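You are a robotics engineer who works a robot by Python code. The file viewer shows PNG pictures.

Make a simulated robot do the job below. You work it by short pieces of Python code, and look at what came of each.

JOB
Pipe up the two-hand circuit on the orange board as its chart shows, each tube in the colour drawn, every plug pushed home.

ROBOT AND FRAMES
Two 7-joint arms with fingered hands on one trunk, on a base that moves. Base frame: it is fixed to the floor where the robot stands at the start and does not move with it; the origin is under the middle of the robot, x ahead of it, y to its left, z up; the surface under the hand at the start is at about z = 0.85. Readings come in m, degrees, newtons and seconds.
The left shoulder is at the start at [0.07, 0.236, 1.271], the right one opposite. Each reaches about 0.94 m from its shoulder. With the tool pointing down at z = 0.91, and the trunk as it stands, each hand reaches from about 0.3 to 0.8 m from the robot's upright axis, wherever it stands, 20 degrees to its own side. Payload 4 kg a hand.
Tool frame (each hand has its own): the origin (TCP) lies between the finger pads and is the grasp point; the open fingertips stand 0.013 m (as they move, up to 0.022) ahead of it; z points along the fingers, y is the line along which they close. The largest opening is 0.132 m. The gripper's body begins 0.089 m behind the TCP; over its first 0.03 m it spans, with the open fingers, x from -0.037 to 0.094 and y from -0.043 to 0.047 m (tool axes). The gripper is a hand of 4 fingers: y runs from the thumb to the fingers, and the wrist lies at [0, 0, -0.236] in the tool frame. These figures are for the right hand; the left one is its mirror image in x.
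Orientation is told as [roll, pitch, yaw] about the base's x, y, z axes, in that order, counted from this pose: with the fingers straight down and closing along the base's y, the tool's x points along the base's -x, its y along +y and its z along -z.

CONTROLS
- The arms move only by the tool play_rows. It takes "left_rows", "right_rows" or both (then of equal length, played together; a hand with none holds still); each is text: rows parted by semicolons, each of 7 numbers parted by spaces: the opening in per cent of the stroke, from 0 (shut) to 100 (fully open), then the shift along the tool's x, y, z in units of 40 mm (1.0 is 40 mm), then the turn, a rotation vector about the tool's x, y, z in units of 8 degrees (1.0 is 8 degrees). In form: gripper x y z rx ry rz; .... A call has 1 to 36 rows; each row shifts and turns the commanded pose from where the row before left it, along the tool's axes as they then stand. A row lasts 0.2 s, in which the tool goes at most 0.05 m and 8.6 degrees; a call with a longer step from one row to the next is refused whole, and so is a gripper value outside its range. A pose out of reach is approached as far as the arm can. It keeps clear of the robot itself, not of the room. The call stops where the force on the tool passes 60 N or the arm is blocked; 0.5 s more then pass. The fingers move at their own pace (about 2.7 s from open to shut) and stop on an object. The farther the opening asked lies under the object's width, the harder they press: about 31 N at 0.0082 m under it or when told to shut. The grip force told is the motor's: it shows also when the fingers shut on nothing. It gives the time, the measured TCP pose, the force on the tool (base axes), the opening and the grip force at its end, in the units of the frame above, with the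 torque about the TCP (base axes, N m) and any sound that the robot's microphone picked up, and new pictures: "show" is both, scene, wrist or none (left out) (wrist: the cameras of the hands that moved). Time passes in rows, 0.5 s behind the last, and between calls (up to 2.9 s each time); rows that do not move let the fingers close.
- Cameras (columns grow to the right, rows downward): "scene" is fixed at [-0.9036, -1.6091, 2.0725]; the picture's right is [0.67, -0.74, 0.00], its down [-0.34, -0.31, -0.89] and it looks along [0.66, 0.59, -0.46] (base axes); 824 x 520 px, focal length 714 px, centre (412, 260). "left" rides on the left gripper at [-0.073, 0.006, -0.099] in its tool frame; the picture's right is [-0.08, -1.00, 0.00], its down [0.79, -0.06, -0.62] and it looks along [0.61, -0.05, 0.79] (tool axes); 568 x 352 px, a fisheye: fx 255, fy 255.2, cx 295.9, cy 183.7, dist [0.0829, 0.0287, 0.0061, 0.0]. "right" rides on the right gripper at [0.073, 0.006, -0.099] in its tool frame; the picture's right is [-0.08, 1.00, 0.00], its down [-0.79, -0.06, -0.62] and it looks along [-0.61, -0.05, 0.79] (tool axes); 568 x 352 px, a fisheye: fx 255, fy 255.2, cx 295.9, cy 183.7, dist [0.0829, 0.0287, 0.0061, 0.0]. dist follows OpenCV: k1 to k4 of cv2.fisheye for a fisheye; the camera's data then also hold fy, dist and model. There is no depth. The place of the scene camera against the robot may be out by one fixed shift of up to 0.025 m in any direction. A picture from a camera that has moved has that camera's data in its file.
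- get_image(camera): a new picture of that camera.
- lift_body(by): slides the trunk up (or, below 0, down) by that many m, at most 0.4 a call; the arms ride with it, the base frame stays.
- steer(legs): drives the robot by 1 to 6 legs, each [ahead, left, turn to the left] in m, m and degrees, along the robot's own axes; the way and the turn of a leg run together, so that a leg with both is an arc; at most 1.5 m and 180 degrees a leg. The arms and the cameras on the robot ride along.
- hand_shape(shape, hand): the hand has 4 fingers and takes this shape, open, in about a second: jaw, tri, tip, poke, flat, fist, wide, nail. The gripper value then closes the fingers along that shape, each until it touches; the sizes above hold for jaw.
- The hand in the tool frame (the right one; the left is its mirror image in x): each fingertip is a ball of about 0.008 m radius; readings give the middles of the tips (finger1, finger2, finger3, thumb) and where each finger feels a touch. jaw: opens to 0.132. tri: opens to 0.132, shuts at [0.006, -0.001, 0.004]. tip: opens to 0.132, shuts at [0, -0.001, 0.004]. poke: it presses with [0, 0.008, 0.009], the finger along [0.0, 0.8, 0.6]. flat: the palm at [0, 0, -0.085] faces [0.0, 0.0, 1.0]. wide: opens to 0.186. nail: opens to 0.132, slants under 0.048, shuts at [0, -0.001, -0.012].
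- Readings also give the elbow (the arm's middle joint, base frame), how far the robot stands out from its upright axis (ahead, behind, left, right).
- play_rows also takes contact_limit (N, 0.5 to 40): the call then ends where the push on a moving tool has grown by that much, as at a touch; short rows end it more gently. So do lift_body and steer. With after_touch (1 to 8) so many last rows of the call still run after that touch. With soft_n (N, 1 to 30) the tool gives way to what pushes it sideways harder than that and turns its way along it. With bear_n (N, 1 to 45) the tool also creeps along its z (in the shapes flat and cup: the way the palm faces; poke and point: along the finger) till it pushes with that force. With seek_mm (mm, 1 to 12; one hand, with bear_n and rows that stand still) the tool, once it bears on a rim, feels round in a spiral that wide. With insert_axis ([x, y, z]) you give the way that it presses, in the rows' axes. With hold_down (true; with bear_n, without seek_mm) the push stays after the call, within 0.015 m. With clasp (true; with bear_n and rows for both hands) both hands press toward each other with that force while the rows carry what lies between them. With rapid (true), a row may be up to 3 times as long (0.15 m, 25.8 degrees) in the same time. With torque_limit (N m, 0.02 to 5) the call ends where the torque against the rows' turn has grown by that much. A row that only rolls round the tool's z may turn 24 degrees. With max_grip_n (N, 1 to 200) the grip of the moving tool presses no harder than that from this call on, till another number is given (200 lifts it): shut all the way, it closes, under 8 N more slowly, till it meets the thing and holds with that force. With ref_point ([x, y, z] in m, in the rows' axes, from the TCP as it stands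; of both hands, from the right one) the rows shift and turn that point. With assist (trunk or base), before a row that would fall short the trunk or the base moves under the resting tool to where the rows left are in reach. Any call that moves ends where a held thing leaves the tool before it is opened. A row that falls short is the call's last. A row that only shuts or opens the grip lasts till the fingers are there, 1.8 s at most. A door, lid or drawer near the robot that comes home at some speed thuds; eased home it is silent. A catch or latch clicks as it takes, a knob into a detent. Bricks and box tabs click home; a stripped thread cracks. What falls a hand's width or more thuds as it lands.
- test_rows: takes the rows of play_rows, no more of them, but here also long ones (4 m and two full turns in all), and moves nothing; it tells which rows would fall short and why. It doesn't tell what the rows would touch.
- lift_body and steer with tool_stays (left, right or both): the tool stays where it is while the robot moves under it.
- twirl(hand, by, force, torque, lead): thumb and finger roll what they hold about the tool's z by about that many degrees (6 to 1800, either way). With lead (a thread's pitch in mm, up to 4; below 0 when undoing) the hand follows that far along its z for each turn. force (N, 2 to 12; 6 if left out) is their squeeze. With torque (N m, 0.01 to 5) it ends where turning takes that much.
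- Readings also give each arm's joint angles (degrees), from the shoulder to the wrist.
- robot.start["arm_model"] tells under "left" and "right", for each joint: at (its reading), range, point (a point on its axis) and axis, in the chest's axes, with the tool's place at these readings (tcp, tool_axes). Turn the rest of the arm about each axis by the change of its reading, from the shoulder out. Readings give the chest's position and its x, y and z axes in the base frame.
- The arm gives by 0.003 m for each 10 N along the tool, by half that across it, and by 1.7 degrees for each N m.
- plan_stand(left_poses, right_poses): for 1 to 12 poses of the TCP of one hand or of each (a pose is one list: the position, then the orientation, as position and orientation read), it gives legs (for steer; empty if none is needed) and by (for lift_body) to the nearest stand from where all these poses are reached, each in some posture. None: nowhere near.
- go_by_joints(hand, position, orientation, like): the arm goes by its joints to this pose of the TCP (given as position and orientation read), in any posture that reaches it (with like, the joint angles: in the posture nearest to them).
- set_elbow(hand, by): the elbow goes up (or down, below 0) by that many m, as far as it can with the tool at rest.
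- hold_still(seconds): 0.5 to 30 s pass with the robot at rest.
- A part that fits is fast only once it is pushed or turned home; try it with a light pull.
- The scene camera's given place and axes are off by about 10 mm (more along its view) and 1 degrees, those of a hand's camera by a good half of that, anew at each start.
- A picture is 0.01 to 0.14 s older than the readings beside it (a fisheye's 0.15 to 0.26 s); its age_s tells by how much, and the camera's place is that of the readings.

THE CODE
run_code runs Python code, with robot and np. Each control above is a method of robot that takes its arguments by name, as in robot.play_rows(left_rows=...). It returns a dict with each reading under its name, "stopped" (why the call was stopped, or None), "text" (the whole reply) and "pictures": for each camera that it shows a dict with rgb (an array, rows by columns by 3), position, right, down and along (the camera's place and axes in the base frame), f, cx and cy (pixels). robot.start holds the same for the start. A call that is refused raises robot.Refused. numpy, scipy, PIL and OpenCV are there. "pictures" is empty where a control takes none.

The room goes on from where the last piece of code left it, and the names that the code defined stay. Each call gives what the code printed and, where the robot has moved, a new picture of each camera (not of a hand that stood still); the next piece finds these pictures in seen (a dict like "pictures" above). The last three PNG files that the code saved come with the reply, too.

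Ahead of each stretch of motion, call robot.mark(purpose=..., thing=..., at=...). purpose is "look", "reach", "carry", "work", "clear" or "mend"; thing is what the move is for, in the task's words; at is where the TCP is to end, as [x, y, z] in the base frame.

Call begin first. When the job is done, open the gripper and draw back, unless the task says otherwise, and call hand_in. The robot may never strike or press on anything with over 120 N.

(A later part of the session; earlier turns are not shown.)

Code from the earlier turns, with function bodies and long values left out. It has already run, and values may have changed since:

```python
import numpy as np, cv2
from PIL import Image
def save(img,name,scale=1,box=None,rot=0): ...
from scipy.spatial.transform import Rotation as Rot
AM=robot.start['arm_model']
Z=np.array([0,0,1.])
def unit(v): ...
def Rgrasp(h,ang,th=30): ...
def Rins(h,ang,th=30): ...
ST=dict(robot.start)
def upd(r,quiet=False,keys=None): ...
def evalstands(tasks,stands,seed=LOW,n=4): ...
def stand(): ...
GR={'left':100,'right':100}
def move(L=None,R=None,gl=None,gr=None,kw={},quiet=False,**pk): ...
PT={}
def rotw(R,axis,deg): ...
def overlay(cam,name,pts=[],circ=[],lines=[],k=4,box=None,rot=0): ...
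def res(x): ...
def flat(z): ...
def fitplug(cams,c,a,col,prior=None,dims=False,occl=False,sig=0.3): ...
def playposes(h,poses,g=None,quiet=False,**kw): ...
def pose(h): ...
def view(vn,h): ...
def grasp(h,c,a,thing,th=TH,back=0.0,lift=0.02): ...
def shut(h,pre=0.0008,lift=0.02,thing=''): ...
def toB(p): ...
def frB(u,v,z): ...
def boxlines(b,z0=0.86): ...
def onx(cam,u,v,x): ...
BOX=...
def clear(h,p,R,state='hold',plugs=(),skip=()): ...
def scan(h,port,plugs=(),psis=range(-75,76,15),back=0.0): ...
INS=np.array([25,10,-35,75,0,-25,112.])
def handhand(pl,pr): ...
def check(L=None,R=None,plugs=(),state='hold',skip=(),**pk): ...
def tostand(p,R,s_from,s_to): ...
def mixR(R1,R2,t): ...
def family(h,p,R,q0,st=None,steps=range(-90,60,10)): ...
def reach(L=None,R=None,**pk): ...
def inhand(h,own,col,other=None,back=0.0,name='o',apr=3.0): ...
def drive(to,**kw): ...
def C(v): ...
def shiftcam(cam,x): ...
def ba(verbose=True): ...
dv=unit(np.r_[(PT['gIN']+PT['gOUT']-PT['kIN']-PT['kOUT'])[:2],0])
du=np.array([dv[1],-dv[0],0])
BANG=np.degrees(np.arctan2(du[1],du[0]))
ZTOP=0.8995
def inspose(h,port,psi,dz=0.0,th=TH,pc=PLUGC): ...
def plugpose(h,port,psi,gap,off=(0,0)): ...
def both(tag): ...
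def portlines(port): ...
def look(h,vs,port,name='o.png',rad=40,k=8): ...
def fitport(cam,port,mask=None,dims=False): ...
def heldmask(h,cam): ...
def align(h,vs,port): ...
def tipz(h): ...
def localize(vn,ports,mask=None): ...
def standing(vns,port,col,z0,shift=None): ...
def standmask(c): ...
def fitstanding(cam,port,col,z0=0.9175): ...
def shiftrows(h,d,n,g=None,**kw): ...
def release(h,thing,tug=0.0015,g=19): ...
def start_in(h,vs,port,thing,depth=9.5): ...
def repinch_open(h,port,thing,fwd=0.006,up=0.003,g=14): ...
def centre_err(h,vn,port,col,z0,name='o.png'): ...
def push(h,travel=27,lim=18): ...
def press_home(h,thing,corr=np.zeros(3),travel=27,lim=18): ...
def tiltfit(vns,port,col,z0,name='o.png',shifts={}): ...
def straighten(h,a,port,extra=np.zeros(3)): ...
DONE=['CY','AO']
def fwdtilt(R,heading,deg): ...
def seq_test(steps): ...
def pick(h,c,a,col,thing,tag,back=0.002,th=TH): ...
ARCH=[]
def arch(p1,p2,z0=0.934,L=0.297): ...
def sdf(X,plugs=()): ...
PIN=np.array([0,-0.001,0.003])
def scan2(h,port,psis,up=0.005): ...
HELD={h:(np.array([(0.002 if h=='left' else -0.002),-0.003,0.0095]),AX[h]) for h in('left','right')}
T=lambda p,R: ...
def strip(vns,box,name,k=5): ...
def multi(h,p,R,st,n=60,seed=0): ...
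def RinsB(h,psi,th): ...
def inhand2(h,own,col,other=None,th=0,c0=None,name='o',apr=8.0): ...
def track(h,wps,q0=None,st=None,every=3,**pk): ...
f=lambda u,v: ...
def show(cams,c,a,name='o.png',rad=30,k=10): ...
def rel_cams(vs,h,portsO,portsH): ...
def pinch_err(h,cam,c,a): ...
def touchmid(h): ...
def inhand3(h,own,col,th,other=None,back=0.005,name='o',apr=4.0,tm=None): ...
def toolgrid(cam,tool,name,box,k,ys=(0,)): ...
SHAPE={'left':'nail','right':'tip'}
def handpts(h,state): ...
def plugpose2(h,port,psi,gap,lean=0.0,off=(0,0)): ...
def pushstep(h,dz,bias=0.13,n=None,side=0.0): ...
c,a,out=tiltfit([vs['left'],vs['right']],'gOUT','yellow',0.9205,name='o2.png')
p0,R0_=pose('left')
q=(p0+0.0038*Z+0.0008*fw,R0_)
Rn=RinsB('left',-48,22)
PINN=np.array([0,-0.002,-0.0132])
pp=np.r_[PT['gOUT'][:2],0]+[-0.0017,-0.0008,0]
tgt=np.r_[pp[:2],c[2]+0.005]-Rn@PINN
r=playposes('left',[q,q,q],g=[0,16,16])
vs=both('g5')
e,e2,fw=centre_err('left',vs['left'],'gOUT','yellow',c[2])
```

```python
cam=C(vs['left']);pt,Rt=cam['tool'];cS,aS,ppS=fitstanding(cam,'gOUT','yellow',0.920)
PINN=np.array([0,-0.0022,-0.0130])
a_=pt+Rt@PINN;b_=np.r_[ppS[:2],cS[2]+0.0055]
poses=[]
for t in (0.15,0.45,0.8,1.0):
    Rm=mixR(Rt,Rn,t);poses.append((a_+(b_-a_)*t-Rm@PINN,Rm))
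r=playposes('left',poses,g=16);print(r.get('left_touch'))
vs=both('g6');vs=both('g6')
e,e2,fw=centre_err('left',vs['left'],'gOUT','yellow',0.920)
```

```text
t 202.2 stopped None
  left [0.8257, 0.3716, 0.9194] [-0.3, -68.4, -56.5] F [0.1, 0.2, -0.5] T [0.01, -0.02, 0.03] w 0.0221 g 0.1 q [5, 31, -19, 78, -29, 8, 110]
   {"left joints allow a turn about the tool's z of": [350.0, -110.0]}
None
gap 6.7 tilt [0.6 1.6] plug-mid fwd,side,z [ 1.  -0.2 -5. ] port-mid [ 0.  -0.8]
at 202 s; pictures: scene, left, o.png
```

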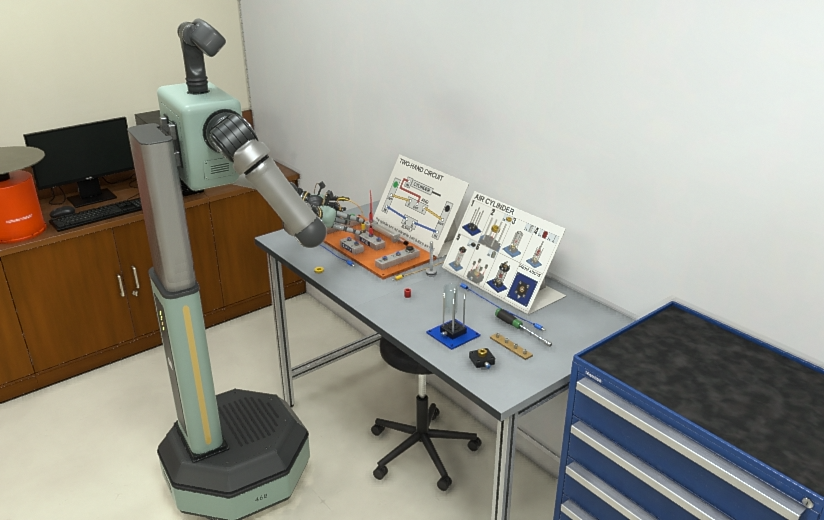

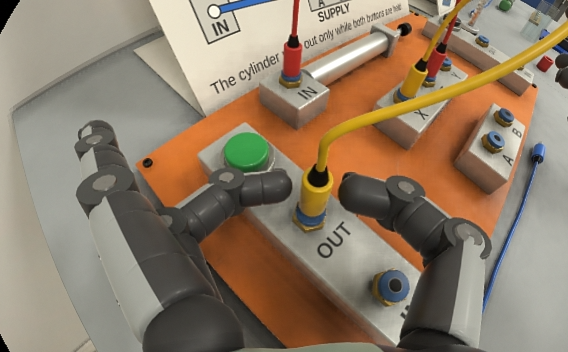

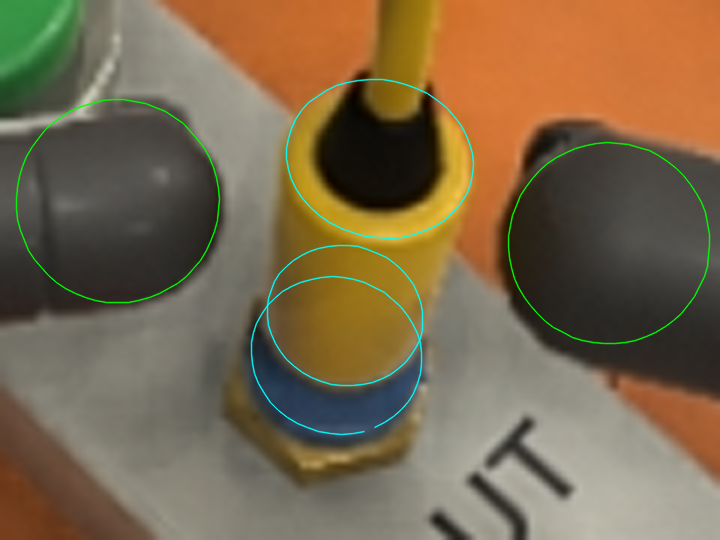

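```python
p0,R0_=pose('left');q=(p0+0.0011*fw+0.0004*R0_[:,1],R0_)
robot.mark(purpose='work',thing='yellow plug into green OUT',at=(q[0]-0.007*Z).tolist())
r=playposes('left',[q]*5,g=[16,0,0,0,0],max_grip_n=200);print(ST['left_fingertips'])
vs=both('g7')
HELD['left']=inhand3('left',vs['left'],'yellow',22,name='o1')
tm=touchmid('left');print(tm,tipz('left'))
if ST['left_finger_force']>22 and tm[2]<-0.0100:
    for dz in (0.006,0.003,0.003,0.003,0.003):
        r=pushstep('left',dz,bias=0.1)
        if r['stopped'] or ST['left_force'][2]>17 or ST['left_finger_force']<18: break
    vs=both('g8');look('left',vs,'gOUT')
```

```text
t 204.2 stopped None
  left [0.8256, 0.371, 0.9203] [-0.4, -68.5, -56.5] F [0.1, -0.9, -0.2] T [-0.04, -0.01, 0.02] w 0.0095 g 31.0 q [6, 31, -19, 78, -29, 8, 110]
   {'left_mean force': [-0.1, -0.4, -0.1], 'left_touch': [None, [-0.0001, 0.0057, -0.0124], None, [0.0004, -0.0081, -0.0155]], 'right_mean force': [-0.1, 0.05, 0.09], "left joints allow a turn about the tool's z of": [350.0, -110.0]}
[[-0.0227, 0.0867, 0.0004], [0.0004, 0.0111, -0.0121], [0.0226, 0.087, 0.0], [0.0001, -0.0136, -0.0138]]
left c [  5.   -1.6 -11.6] below pinch 5.4 pitch 25.2 side -2.5 tip [30.3 -2.8  0.3]
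[ 0.0002 -0.0012 -0.014 ] -7.824558441141605
t 205.1 z 0.9191 tipz -8.7 F fw/side/up [-0.8 -0.5  8.1] g 30.9 w 0.0094 [None, [-0.0011, 0.0057, -0.0131], None, [0.0001, -0.0081, -0.0131]]  
t 205.6 z 0.9173 tipz -10.6 F fw/side/up [-0.9  0.  11.1] g 30.6 w 0.0098 [None, [0.0002, 0.0072, -0.0128], None, [0.0002, -0.0079, -0.0137]]  
t 206.3 z 0.9135 tipz -14.3 F fw/side/up [-0.5 -1.2 11.1] g 31.2 w 0.0098 [None, [-0.0004, 0.0058, -0.0124], None, [0.0, -0.0088, -0.0144]] snap 
t 206.8 z 0.9121 tipz -15.8 F fw/side/up [ 0.7 -0.6 11.9] g 30.7 w 0.0098 [None, [0.0002, 0.0069, -0.0133], None, [0.0004, -0.0077, -0.0135]]  
t 207.2 z 0.9118 tipz -16.1 F fw/side/up [ 1.  -2.3 16.6] g 31.3 w 0.0098 [None, [0.0, 0.0053, -0.0132], None, [-0.0003, -0.0085, -0.0133]]  
tip-port (u,v,z) mm [ -0.1  -4.4 -15.4] tilt [ 1.2 -4.6]
left box origin 270 173 k 8
right box origin 140 65 k 8
at 207 s; pictures: scene, left, o1.png, o.png
```

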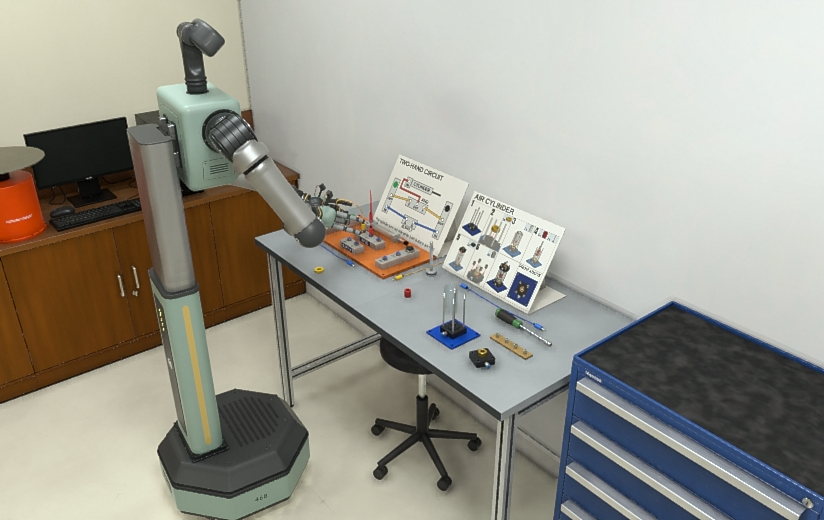

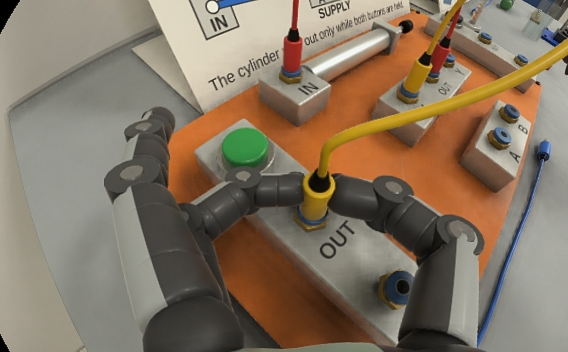

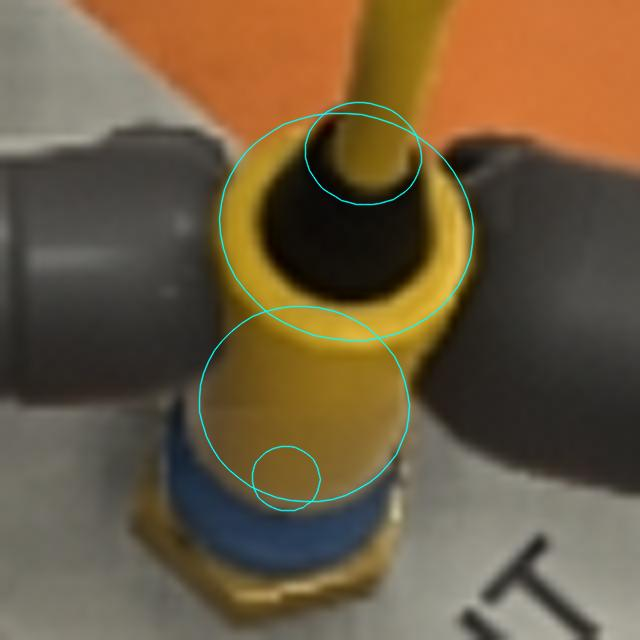

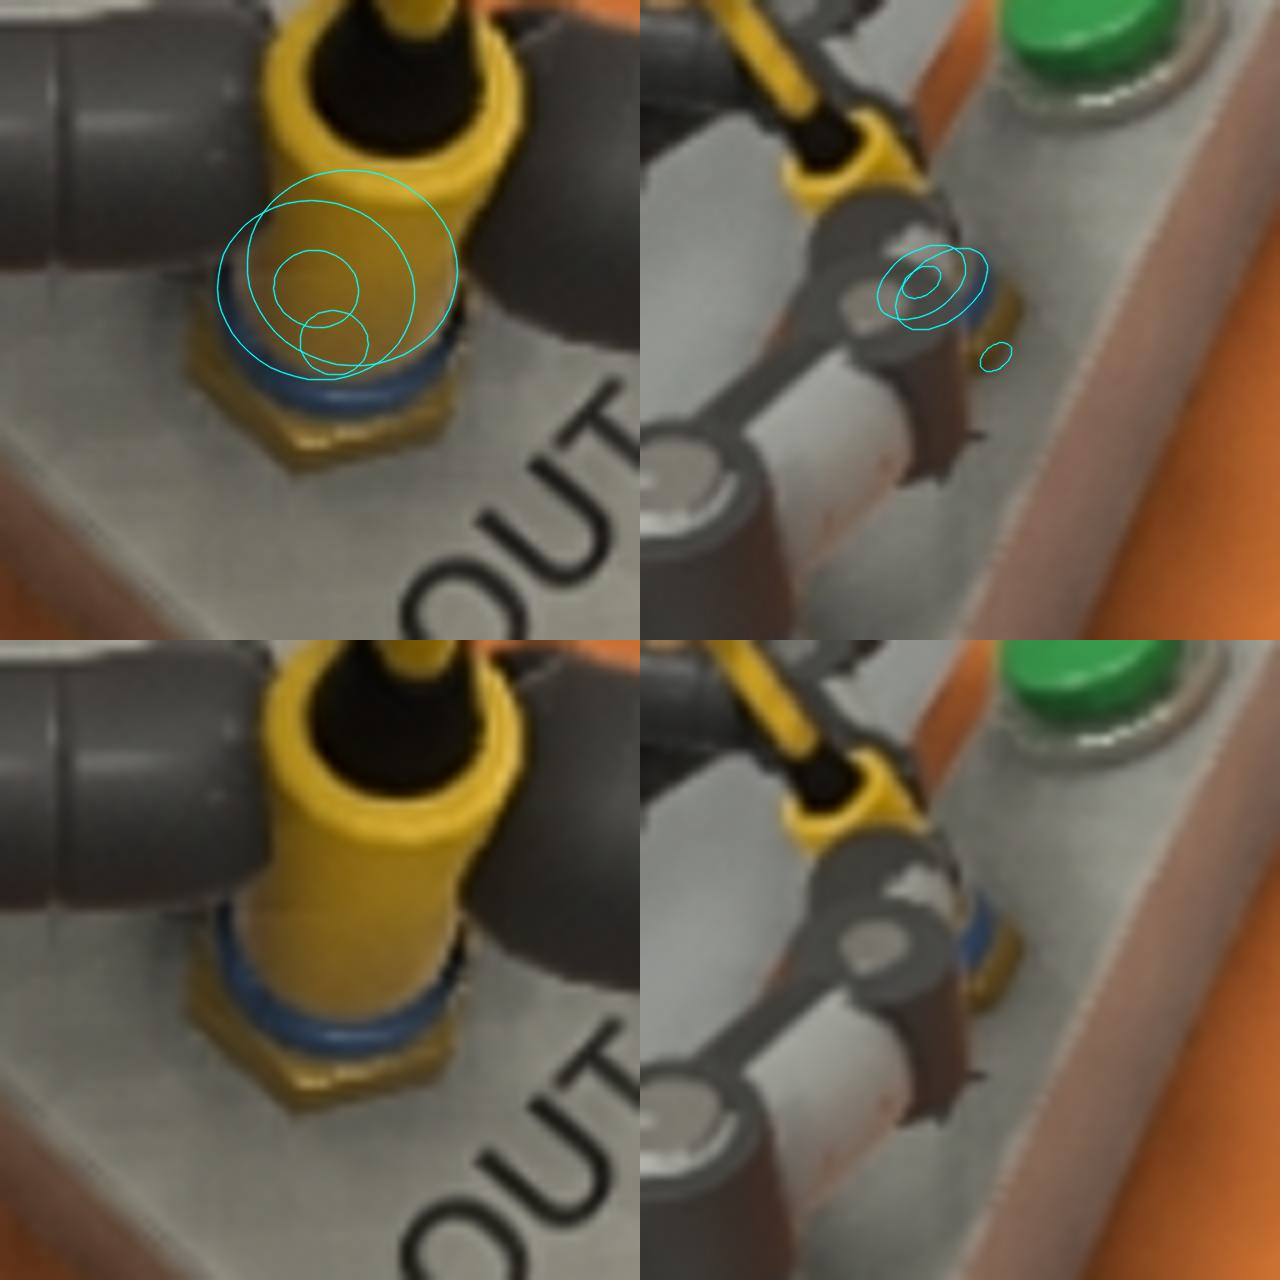

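```python
def tug(h,preload,bias=0.15,side=0.0):
    r=pushstep(h,-preload,bias=bias,n=3,side=side)
    for k in range(4):
        if ST[h+'_force'][2]<-1.0: break
        r=pushstep(h,-0.0015,bias=0)
def letgo(h,thing,g=18,down=0.002):
    p0,R0_=pose(h);q=(p0-down*Z,R0_)
    robot.mark(purpose='clear',thing=thing,at=(p0-0.04*R0_[:,2]).tolist())
    r=playposes(h,[q,q,q],g=[0,g,g],quiet=True);print('let go',ST[h+'_force'],ST[h+'_width'],r.get(h+'_touch'))
tug('left',0.0095,side=-0.0006)
letgo('left','yellow plug in green OUT')
DONE.append('gOUT')
vs=both('g9')
e,e2,fw=centre_err('left',vs['left'],'gOUT','yellow',0.9126)
scn=view('sc2','scene');save(scn['rgb'],'sc.png',6,box=(270,150,470,300))
```

```text
t 208.0 z 0.9124 tipz -15.4 F fw/side/up [-0.3 -2.1  2.2] g 31.4 w 0.0095 [None, [0.0003, 0.0062, -0.0129], None, [-0.0005, -0.0085, -0.0136]]  
t 208.5 z 0.9136 tipz -14.2 F fw/side/up [0.7 0.9 0.8] g 30.9 w 0.0092 [None, [-0.0001, 0.0067, -0.013], None, [0.0001, -0.0073, -0.0138]]  
t 209.7 z 0.9136 tipz -14.2 F fw/side/up [ 0.2  0.5 -1.2] g 30.8 w 0.0086 [None, [-0.0001, 0.0073, -0.0123], None, [0.0003, -0.0074, -0.0145]]  
let go [0.0, -0.1, -0.7] 0.0247 None
gap 0.3 tilt [11.1 -5.2] plug-mid fwd,side,z [-4.2  0.3 -3. ] port-mid [-5.   9.7]
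at 212 s; pictures: scene, left, o.png, sc.png
```

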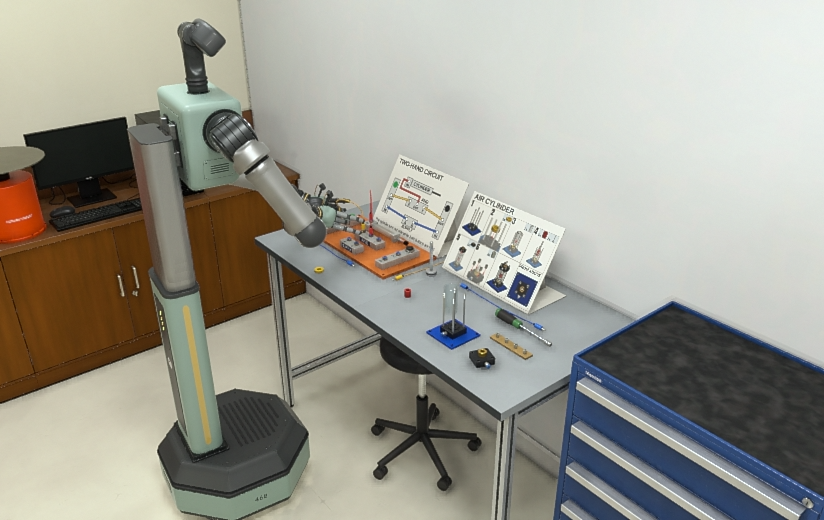

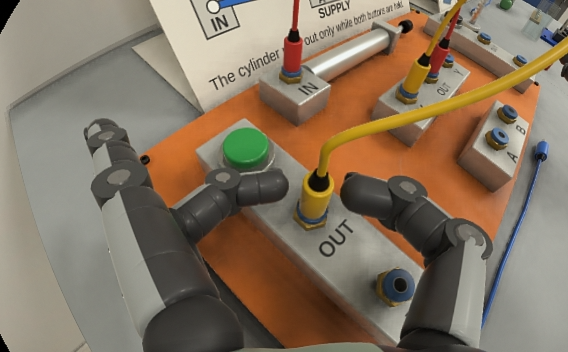

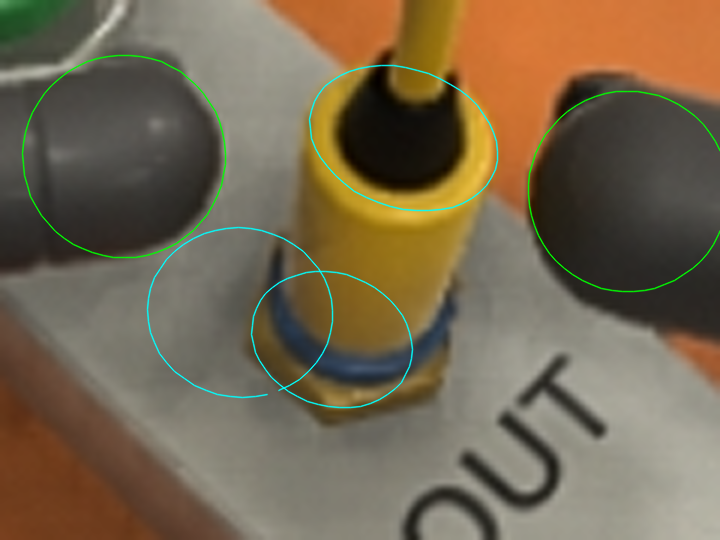

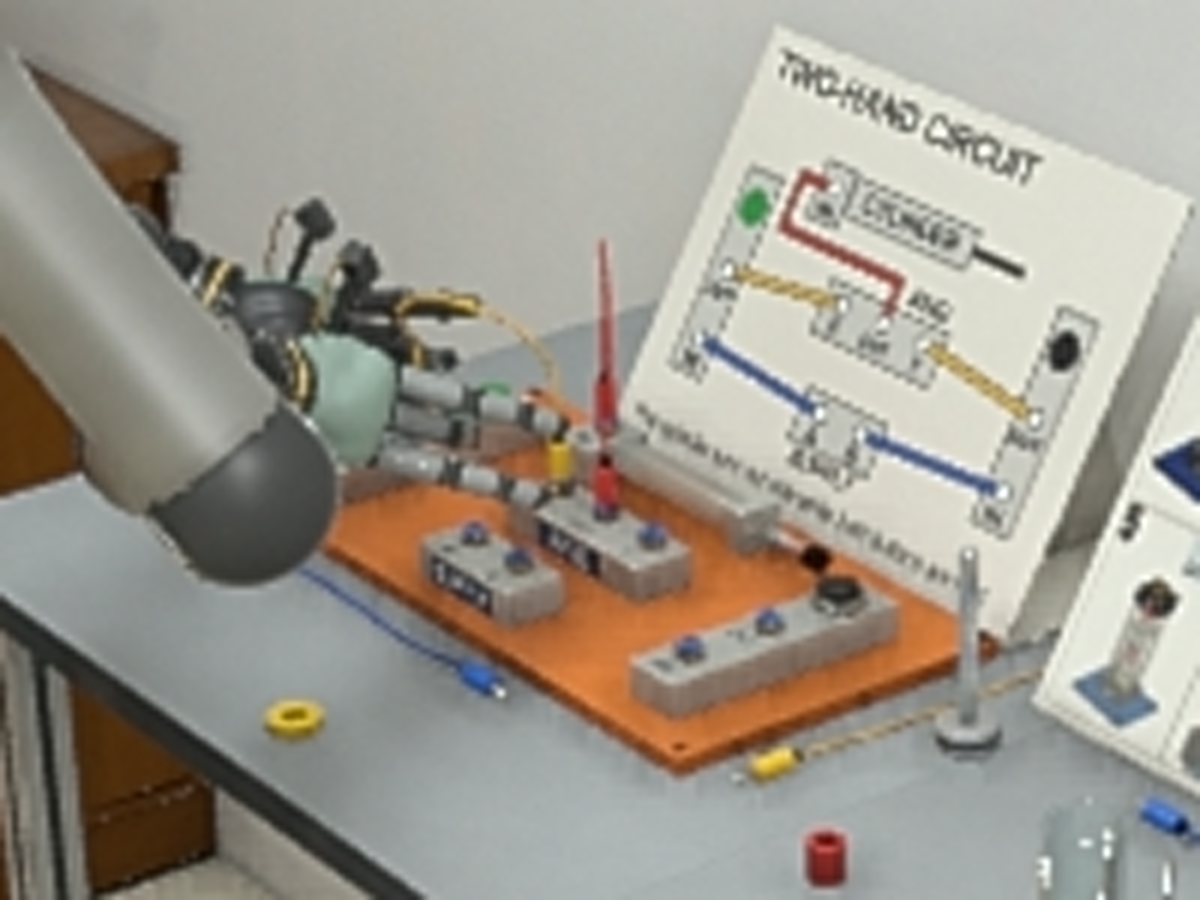

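```python
def loc(vn,ports):
    s=localize(vn,ports);cm=C(vn);return dict(cm,position=cm['position']-s)
cA=loc('Rn0',['kIN','kOUT','B']);cB=loc('Rn1',['A','Y']);cC=loc('Ln7',['kIN','kOUT','B']);cD=loc('Ln0',['kIN','kOUT','B'])
cy=np.array([0.677,-0.074,0.857]);ay=np.array([np.cos(np.radians(171)),np.sin(np.radians(171)),0])
for cams in ([cA],[cA,cB,cC]):
    c_,a_,D,sd=fitplug(cams,cy,ay,'yellow',prior=flat(0.857));print(c_,toB(c_),np.degrees(np.arctan2(a_[1],a_[0]))-BANG)
cy,ay=c_,a_
show([cA,cB,cC],cy,ay,rad=25,k=9)
overlay(cA,'o2.png',[],[],[[frB(-0.132,-0.258,z),frB(-0.05,-0.258,z),frB(0.03,-0.258,z),frB(0.128,-0.258,z)] for z in (0.8645,)]+[[frB(-0.132,v,0.8645) for v in np.linspace(-0.258,0.1,12)]],box=(300,0,568,220),k=5)
```

```text
port shifts {'kIN': [0.1, 0.4], 'kOUT': [0.5, 0.3], 'B': [0.9, 0.6]}
port shifts {'A': [-0.1, 0.1], 'Y': [-0.6, -0.8]}
port shifts {'kIN': [-1.8, -2.5], 'kOUT': [-1.2, -2.2], 'B': [-1.1, -2.4]}
port shifts {'kIN': [-0.9, -1.7], 'kOUT': [-0.9, -1.3], 'B': [-0.4, -1.5]}
[ 0.6774 -0.075   0.857 ] [-0.0831 -0.2822  0.857 ] 178.69923165532518
[ 0.6773 -0.0749  0.857 ] [-0.0832 -0.2821  0.857 ] 178.50705894733315
at 212 s; pictures: o.png, o2.png
```

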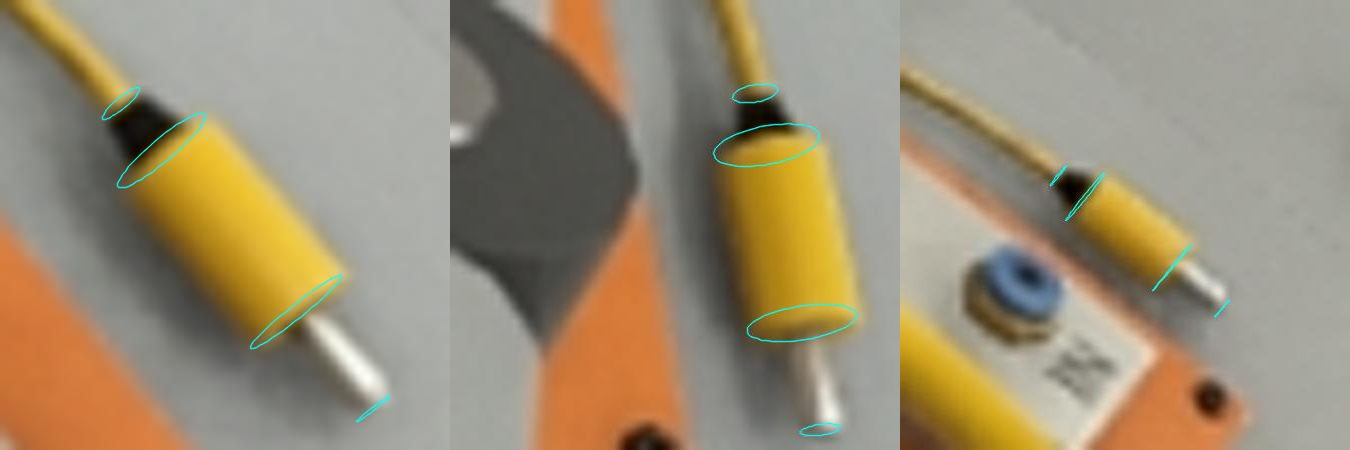

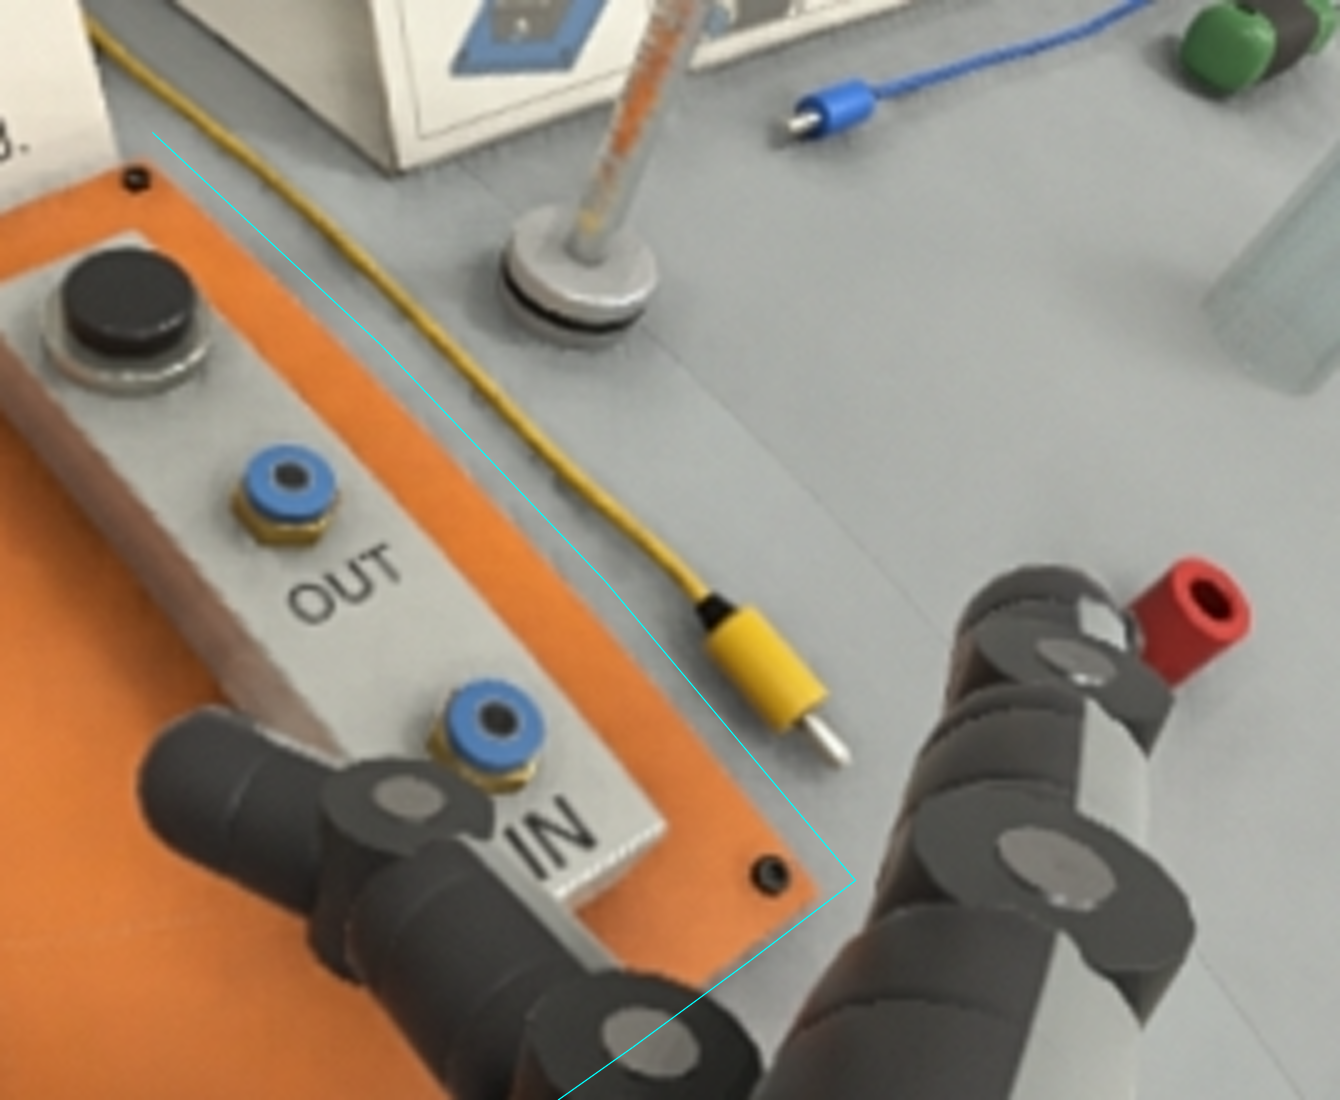

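```python
BOX['board']=(-0.132,0.118,-0.251,0.251,0.8645)
# yellow arch from pictures
scn=C('sc2');cl=loc('Lg9',['gIN','A']);cr=loc('Rg9',['A','Y'])
Ya=arch('gOUT','X');print(toB(Ya[20]))
for lean in (0,15,25,35):
    ax=unit(np.r_[PT['gOUT'][:2]-PT['X'][:2],0]);o=np.r_[PT['X'][:2],0.945]
    Yl=Ya.copy();m=Ya[:,2]>0.945;Yl[m]=(Ya[m]-o)@Rot.from_rotvec(-ax*np.radians(lean)).as_matrix().T+o
    globals()['Yl%d'%lean]=Yl
overlay(cl,'o.png',[],[],[Yl0,Yl15,Yl25,Yl35],k=2)
overlay(scn,'o2.png',[],[],[Yl0,Yl35],box=(300,170,400,250),k=10)
SHAPE['left']='tip'
for psi in (0,6,12,18,24,30,38,46):
    R=RinsB('left',psi,25);f=lambda z:np.r_[PT['Y'][:2],z]-R@PIN
    print(psi,'hover',clear('left',f(0.942),R,'hold',DONE,['Y'])[0],'home',clear('left',f(0.9185),R,'hold',DONE,['Y'])[:2],'open',clear('left',f(0.9185),R,'open',DONE,['Y'])[:2])
```

```text
port shifts {'gIN': [-1.1, -1.3], 'A': [-0.3, 1.7]}
port shifts {'A': [-0.4, -1.2], 'Y': [-0.8, -1.9]}
[-0.0063  0.1167  1.0479]
0 hover (2.9, 'PX', 'sp-1') home [(1.1, 'AND', 'sp-1'), (1.4, 'X', 'sp-1')] open [(2.5, 'PAO', 'mid'), (5.5, 'X', 'sp-1')]
6 hover (9.9, 'PX', 'sp-1') home [(1.1, 'AND', 'sp-1'), (5.3, 'PX', 'sp+1')] open [(5.9, 'PAO', 'mid'), (6.6, 'AND', 'sp-1')]
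12 hover (18.1, 'PX', 'sp-1') home [(1.1, 'AND', 'sp-1'), (7.1, 'PX', 'sp+1')] open [(9.2, 'A', 'sp-1'), (9.5, 'PAO', 'mid')]
18 hover (22.8, 'redarch', 'mid') home [(1.6, 'AND', 'sp-1'), (11.0, 'B', 'sp-1')] open [(5.6, 'A', 'sp-1'), (11.9, 'SUP', 'sp-1')]
24 hover (25.3, 'PAO', 'mid') home [(6.1, 'AND', 'sp-1'), (7.9, 'B', 'sp-1')] open [(1.9, 'A', 'sp-1'), (7.9, 'SUP', 'sp-1')]
30 hover (24.9, 'A', 'sp-1') home [(4.8, 'B', 'sp-1'), (8.5, 'SUP', 'sp-1')] open [(-2.3, 'A', 'sp-1'), (6.6, 'SUP', 'sp-1')]
38 hover (21.0, 'A', 'sp-1') home [(1.2, 'B', 'sp-1'), (4.2, 'SUP', 'sp-1')] open [(-5.3, 'A', 'sp-1'), (4.0, 'B', 'sp-1')]
46 hover (19.0, 'B', 'sp-1') home [(-2.6, 'B', 'sp-1'), (1.1, 'SUP', 'sp-1')] open [(0.6, 'B', 'sp-1'), (3.4, 'A', 'sp-1')]
at 212 s; pictures: o.png, o2.png
```

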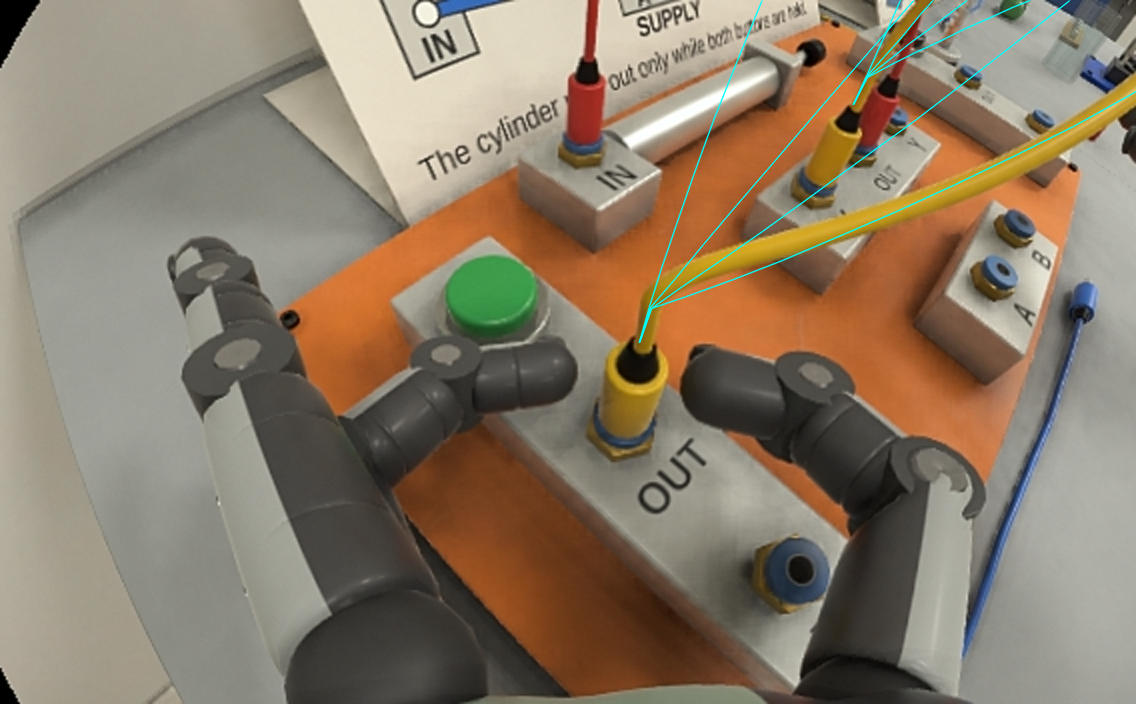

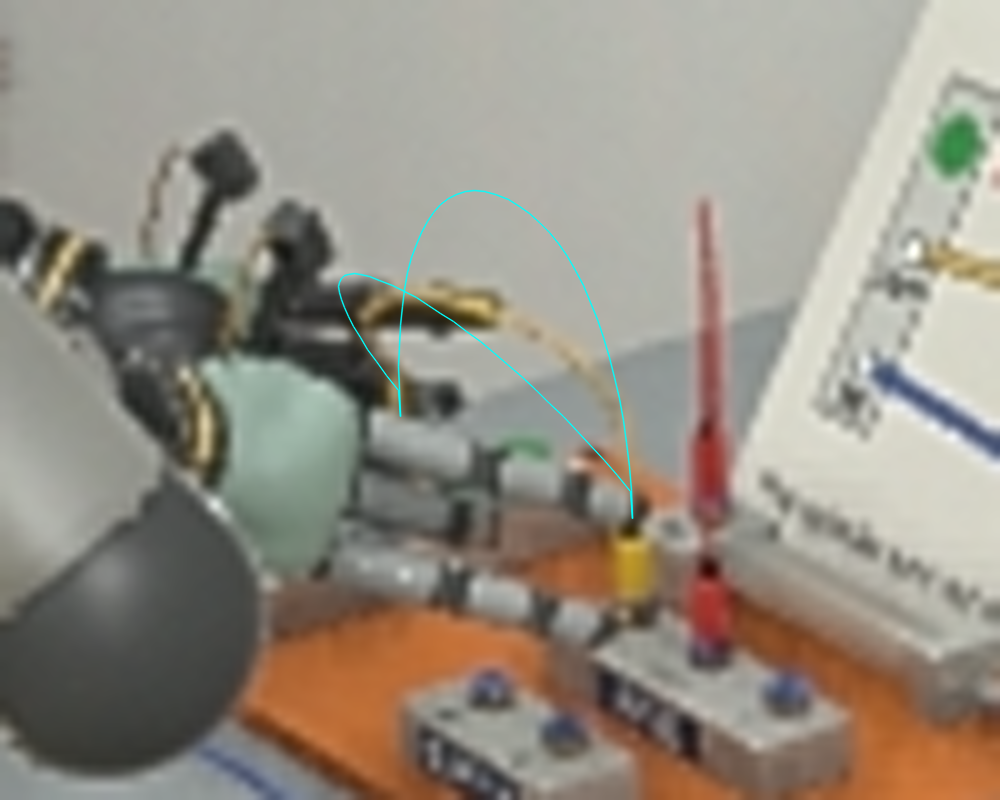

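```python
ARCH.append(('yelarch',Yl35))
for h in AM:
    if 'range0' not in AM[h]:
        AM[h]['range0']=np.array(AM[h]['range']).copy()
    rg=np.array(AM[h]['range0']).copy();rg[1,0]=-15;AM[h]['range']=rg
def roll(h,R,deg):
    """finger side up by deg, about the level forward direction"""
    fw=unit(np.r_[R[:2,2],0]);s=np.sign(np.cross(fw,R[:,1])[2]);return rotw(R,fw,s*deg)
RY=roll('left',RinsB('left',20,25),4);pY=np.r_[PT['Y'][:2],0.9185]-RY@PIN
print(clear('left',pY,RY,'hold',DONE,['Y'])[:3],clear('left',pY,RY,'open',DONE,['Y'])[:3])
T1=[('right',frB(-0.083,-0.282,0.866),Rgrasp('right',180+BANG,10)),('right',frB(-0.19,-0.262,0.846),Rgrasp('right',174+BANG,0))]
T2=[('right',frB(-0.06,-0.16,1.17),RinsB('right',45,30)),('left',frB(-0.06,-0.11,0.94),RinsB('left',15,25)),('left',pY,RY),
    ('right',frB(-0.014,-0.19,0.918),RinsB('right',52,4)),('right',frB(-0.014,-0.19,0.912),RinsB('right',48,22))]
stands=[(x,y,a,z) for x in (0.0,0.05,0.1,0.15) for y in (-0.15,-0.1,-0.05,0,0.05,0.1) for a in (10,0,-10,-20) for z in (1.38,1.44)]
S1,Q1=evalstands(T1,stands,seed=np.array([25,5,-20,70,0,-90,95.]),n=3)
S2,Q2=evalstands(T2,stands,seed=INS,n=3)
S=np.c_[S1,S2];Q=np.concatenate([Q1,Q2],1)
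for i in np.argsort(-S.min(1))[:14]: print(stands[i],S[i].round())
i=np.argmax(S.min(1));print(Q[i].round())
```

```text
[(8.3, 'AND', 'sp-1'), (14.0, 'B', 'sp-1'), (14.1, 'yelarch', 'sp+1')] [(9.4, 'A', 'sp-1'), (13.9, 'PAO', 'mid'), (16.3, 'yelarch', 'sp+1')]
(0.15, 0, 10, 1.44) [13. 19. 16. 21. 20. 36. 42.]
(0.15, 0.1, 0, 1.44) [13. 18. 20. 15. 16. 38. 44.]
(0.15, 0.05, 10, 1.44) [12. 20. 14. 16. 14. 40. 46.]
(0.05, 0, 10, 1.38) [11. 13. 15. 19. 15. 34. 38.]
(0.1, 0.1, 0, 1.44) [11. 14. 22. 15. 13. 34. 39.]
(0.05, 0.1, 0, 1.38) [11. 14. 13. 16. 14. 35. 38.]
(0.1, 0, 10, 1.44) [11. 15. 21. 19. 15. 33. 38.]
(0.1, 0.05, 10, 1.44) [14. 17. 23. 14. 10. 38. 43.]
(0.05, 0.05, 10, 1.38) [11. 13. 11. 14. 10. 38. 42.]
(0.15, 0.05, 0, 1.44) [ 9. 16. 21. 20. 21. 34. 39.]
(0.1, 0.05, 0, 1.38) [ 9. 12. 11. 21. 22. 34. 38.]
(0.15, -0.05, 10, 1.44) [ 9. 16. 20. 26. 24. 31. 37.]
(0.05, 0, 10, 1.44) [11. 12. 21. 16.  9. 30. 35.]
(0.1, 0.1, 0, 1.38) [ 9. 12.  9. 16. 17. 38. 42.]
[[  16.   -2.  -13.   75.   32. -102.   90.]
 [  -0.    4.  -31.   95.   43.  -94.  103.]
 [   4.    6.  -10.  128.  -44.  -64.  128.]
 [   9.    6.  -59.   84.   47.  -29.  104.]
 [  19.    5.  -60.   68.   45.  -31.  113.]
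 [   3.   21.  -32.   72.   -2.   23.  109.]
 [   4.   27.  -37.   86.   -0.   -7.  116.]]
at 212 s; pictures: none, as the robot has not moved
```

```python
S_to=(0.15,0.03,6);s0=stand()
SHAPE['left']='nail'
angY=np.degrees(np.arctan2(ay[1],ay[0]))
RgY=Rgrasp('right',angY,8)
R_ready=(cy+[0,0,0.10],RgY);L_ready=(frB(-0.19,-0.01,1.0),RinsB('left',5,28))
Rr=tostand(*R_ready,s0,S_to);Lr=tostand(*L_ready,s0,S_to);print(Rr[0],Lr[0],toB(Lr[0]))
p0,R0_=pose('left')
Lw=[(p0-0.04*R0_[:,2],R0_),(frB(-0.115,0.255,0.965),RinsB('left',-38,24)),(frB(-0.185,0.19,0.99),RinsB('left',-25,26)),Lr]
p0,R0_=pose('right')
Rw=[(np.array([0.665,0.15,0.985]),mixR(p0 is None or R0_,Rr[1],0.45)),Rr]
check(Lw,Rw,plugs=DONE,state='open')
track('right',Rw);track('left',Lw)
for t in (0.25,0.5,0.75,1):
    s=[s0[i]+(S_to[i]-s0[i])*t for i in range(3)]
    print(t,clear('left',*tostand(*Lr,s,s0),'open',DONE)[0],clear('right',*tostand(*Rr,s,s0),'open',DONE)[0])
```

```text
[0.6355 0.0611 0.957 ] [0.6825 0.3496 1.    ] [-0.1451  0.1379  1.    ]
0 d 0.189 el [86, 83] (125, 'th', 'th') [(6.6, 'PgOUT', 'mid'), (63.6, 'yelarch', 'th')]
1 d 0.216 el [86, 77] (151, 'th', 'th') [(22.9, 'gIN', 'th'), (69.9, 'B', 'mid')]
2 d 0.246 el [87, 70] (175, 'th', 'th') [(37.3, 'gIN', 'th'), (72.8, 'B', 'mid')]
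3 d 0.276 el [87, 64] (202, 'th', 'th') [(59.5, 'G', 'th'), (78.9, 'B', 'mid')]
4 d 0.301 el [88, 58] (224, 'th', 'th') [(76.7, 'G', 'th'), (82.5, 'B', 'th')]
5 d 0.315 el [89, 51] (237, 'th', 'th') [(91.2, 'G', 'th'), (85.6, 'B', 'th')]
6 d 0.317 el [89, 45] (238, 'th', 'th') [(100.8, 'table', 'sp-1'), (88.7, 'SUP', 'th')]
7 d 0.313 el [89, 38] (235, 'th', 'th') [(108.1, 'table', 'sp-1'), (90.1, 'SUP', 'th')]
8 d 0.308 el [89, 32] (230, 'th', 'th') [(110.7, 'board', 'sp-1'), (88.6, 'K', 'mid')]
9 d 0.302 el [88, 26] (221, 'th', 'th') [(110.4, 'board', 'sp-1'), (81.4, 'K', 'mid')]
10 d 0.294 el [87, 20] (205, 'th', 'th') [(93.3, 'yelarch', 'mid'), (75.4, 'K', 'mid')]
11 d 0.290 el [87, 17] (195, 'th', 'th') [(77.5, 'yelarch', 'mid'), (72.8, 'K', 'mid')]
every row is in reach
   0 [28, 28, -86, 103, 38, -48, 128] 0.0
   3 [13, 27, -51, 113, -4, -68, 145] 0.0
   6 [2, -2, -12, 110, -29, -91, 132] 0.0
   9 [10, -8, -2, 99, -17, -108, 122] 0.0
  end [16, -7, -1, 90, -9, -114, 119]
   0 [4, 32, -18, 78, -30, 9, 110] 0.0
   3 [-22, 38, -4, 104, -22, 0, 117] 0.0
   6 [-36, 21, -11, 124, -1, -21, 101] 0.0
  end [-28, 9, -19, 122, 12, -31, 88]
0.25 (72.2, 'yelarch', 'sp+1') (58.4, 'K', 'th')
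0.5 (76.0, 'yelarch', 'sp+1') (48.4, 'kIN', 'th')
0.75 (93.8, 'yelarch', 'sp+1') (54.4, 'kIN', 'th')
1 (123.2, 'yelarch', 'sp+1') (53.9, 'piston', 'cam')
at 212 s; pictures: scene
```

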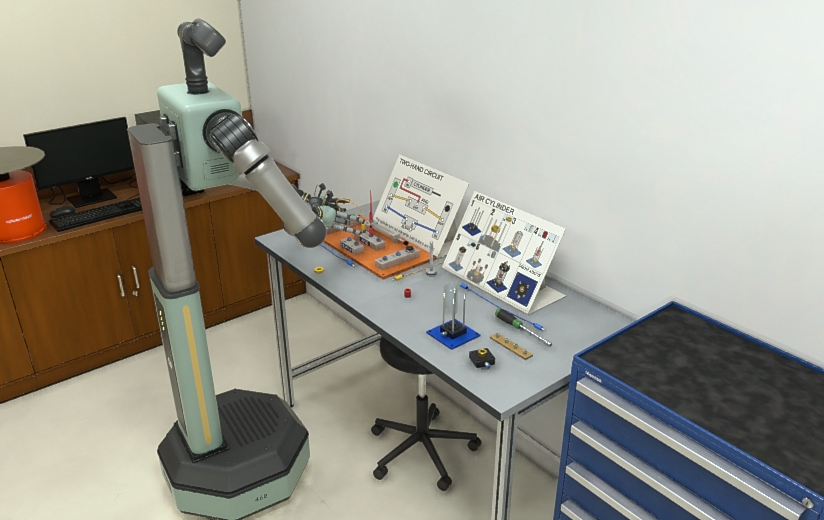

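```python
R_ready=(cy+[-0.035,0,0.095],Rins('right',angY-180,68))
Rr=tostand(*R_ready,s0,S_to)
Rw=[(np.array([0.655,0.15,0.98]),mixR(pose('right')[1],Rr[1],0.45)),Rr]
print(reach(Lw,Rw));track('right',Rw)
robot.mark(purpose='clear',thing='yellow plug in green OUT',at=Lr[0].tolist())
r=move(Lw,Rw,gl=18,gr=20)
robot.mark(purpose='reach',thing='plug of the second yellow tube',at=R_ready[0].tolist())
r=drive(S_to)
r=upd(robot.hand_shape(shape='tip',hand='left'),quiet=True);GR['left']=100;SHAPE['left']='tip'
vs=both('y0')
Image.fromarray(C(vs['left'])['rgb']).resize((1420,880),Image.LANCZOS).save('l.png')
Image.fromarray(C(vs['right'])['rgb']).resize((1420,880),Image.LANCZOS).save('r.png')
```

```text
every row is in reach
   0 [28, 28, -87, 103, 40, -48, 127] 0.0
   3 [20, 34, -70, 115, 29, -67, 134] 0.0
   6 [5, 25, -43, 116, 18, -84, 130] 0.0
  end [3, 21, -37, 114, 20, -91, 127]
t 215.4 stopped None
  left [0.6837, 0.3493, 0.9975] [0.5, -61.7, -26.4] F [-0.1, 0.3, 0.2] T [-0.01, -0.02, 0.0] w 0.0244 g 0.1 q [-28, 9, -18, 122, 11, -30, 88]
  right [0.6024, 0.0723, 0.9525] [-0.1, 22.0, 147.7] F [-0.2, -0.4, 0.2] T [0.0, 0.0, -0.02] w 0.0262 g 0.1 q [2, 21, -36, 115, 17, -91, 130]
   {"left joints allow a turn about the tool's z of": [290.0, -80.0], "right joints allow a turn about the tool's z of": [80.0, -360.0]}
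   err left [ 1.2 -0.3 -2.5] mm 0.5 deg
   err right [-0.5 -1.7  0.5] mm 0.1 deg
leg [-0.007 -0.324 21.6  ]
t 218.1 stopped None
  left [0.6132, 0.2095, 0.998] [0.6, -61.8, -4.0] F [0.3, -0.3, -0.5] T [-0.02, -0.01, 0.02] w 0.0244 g 0.1 q [-28, 9, -18, 122, 11, -30, 88]
  right [0.6433, -0.078, 0.9527] [-0.1, 21.9, 170.0] F [-0.1, 0.0, -0.3] T [0.04, 0.02, -0.02] w 0.0262 g 0.0 q [2, 21, -36, 115, 17, -91, 130]
(0.1519, 0.0219, 6.8, 1.4422)
at 219 s; pictures: scene, right, left, l.png, r.png
```

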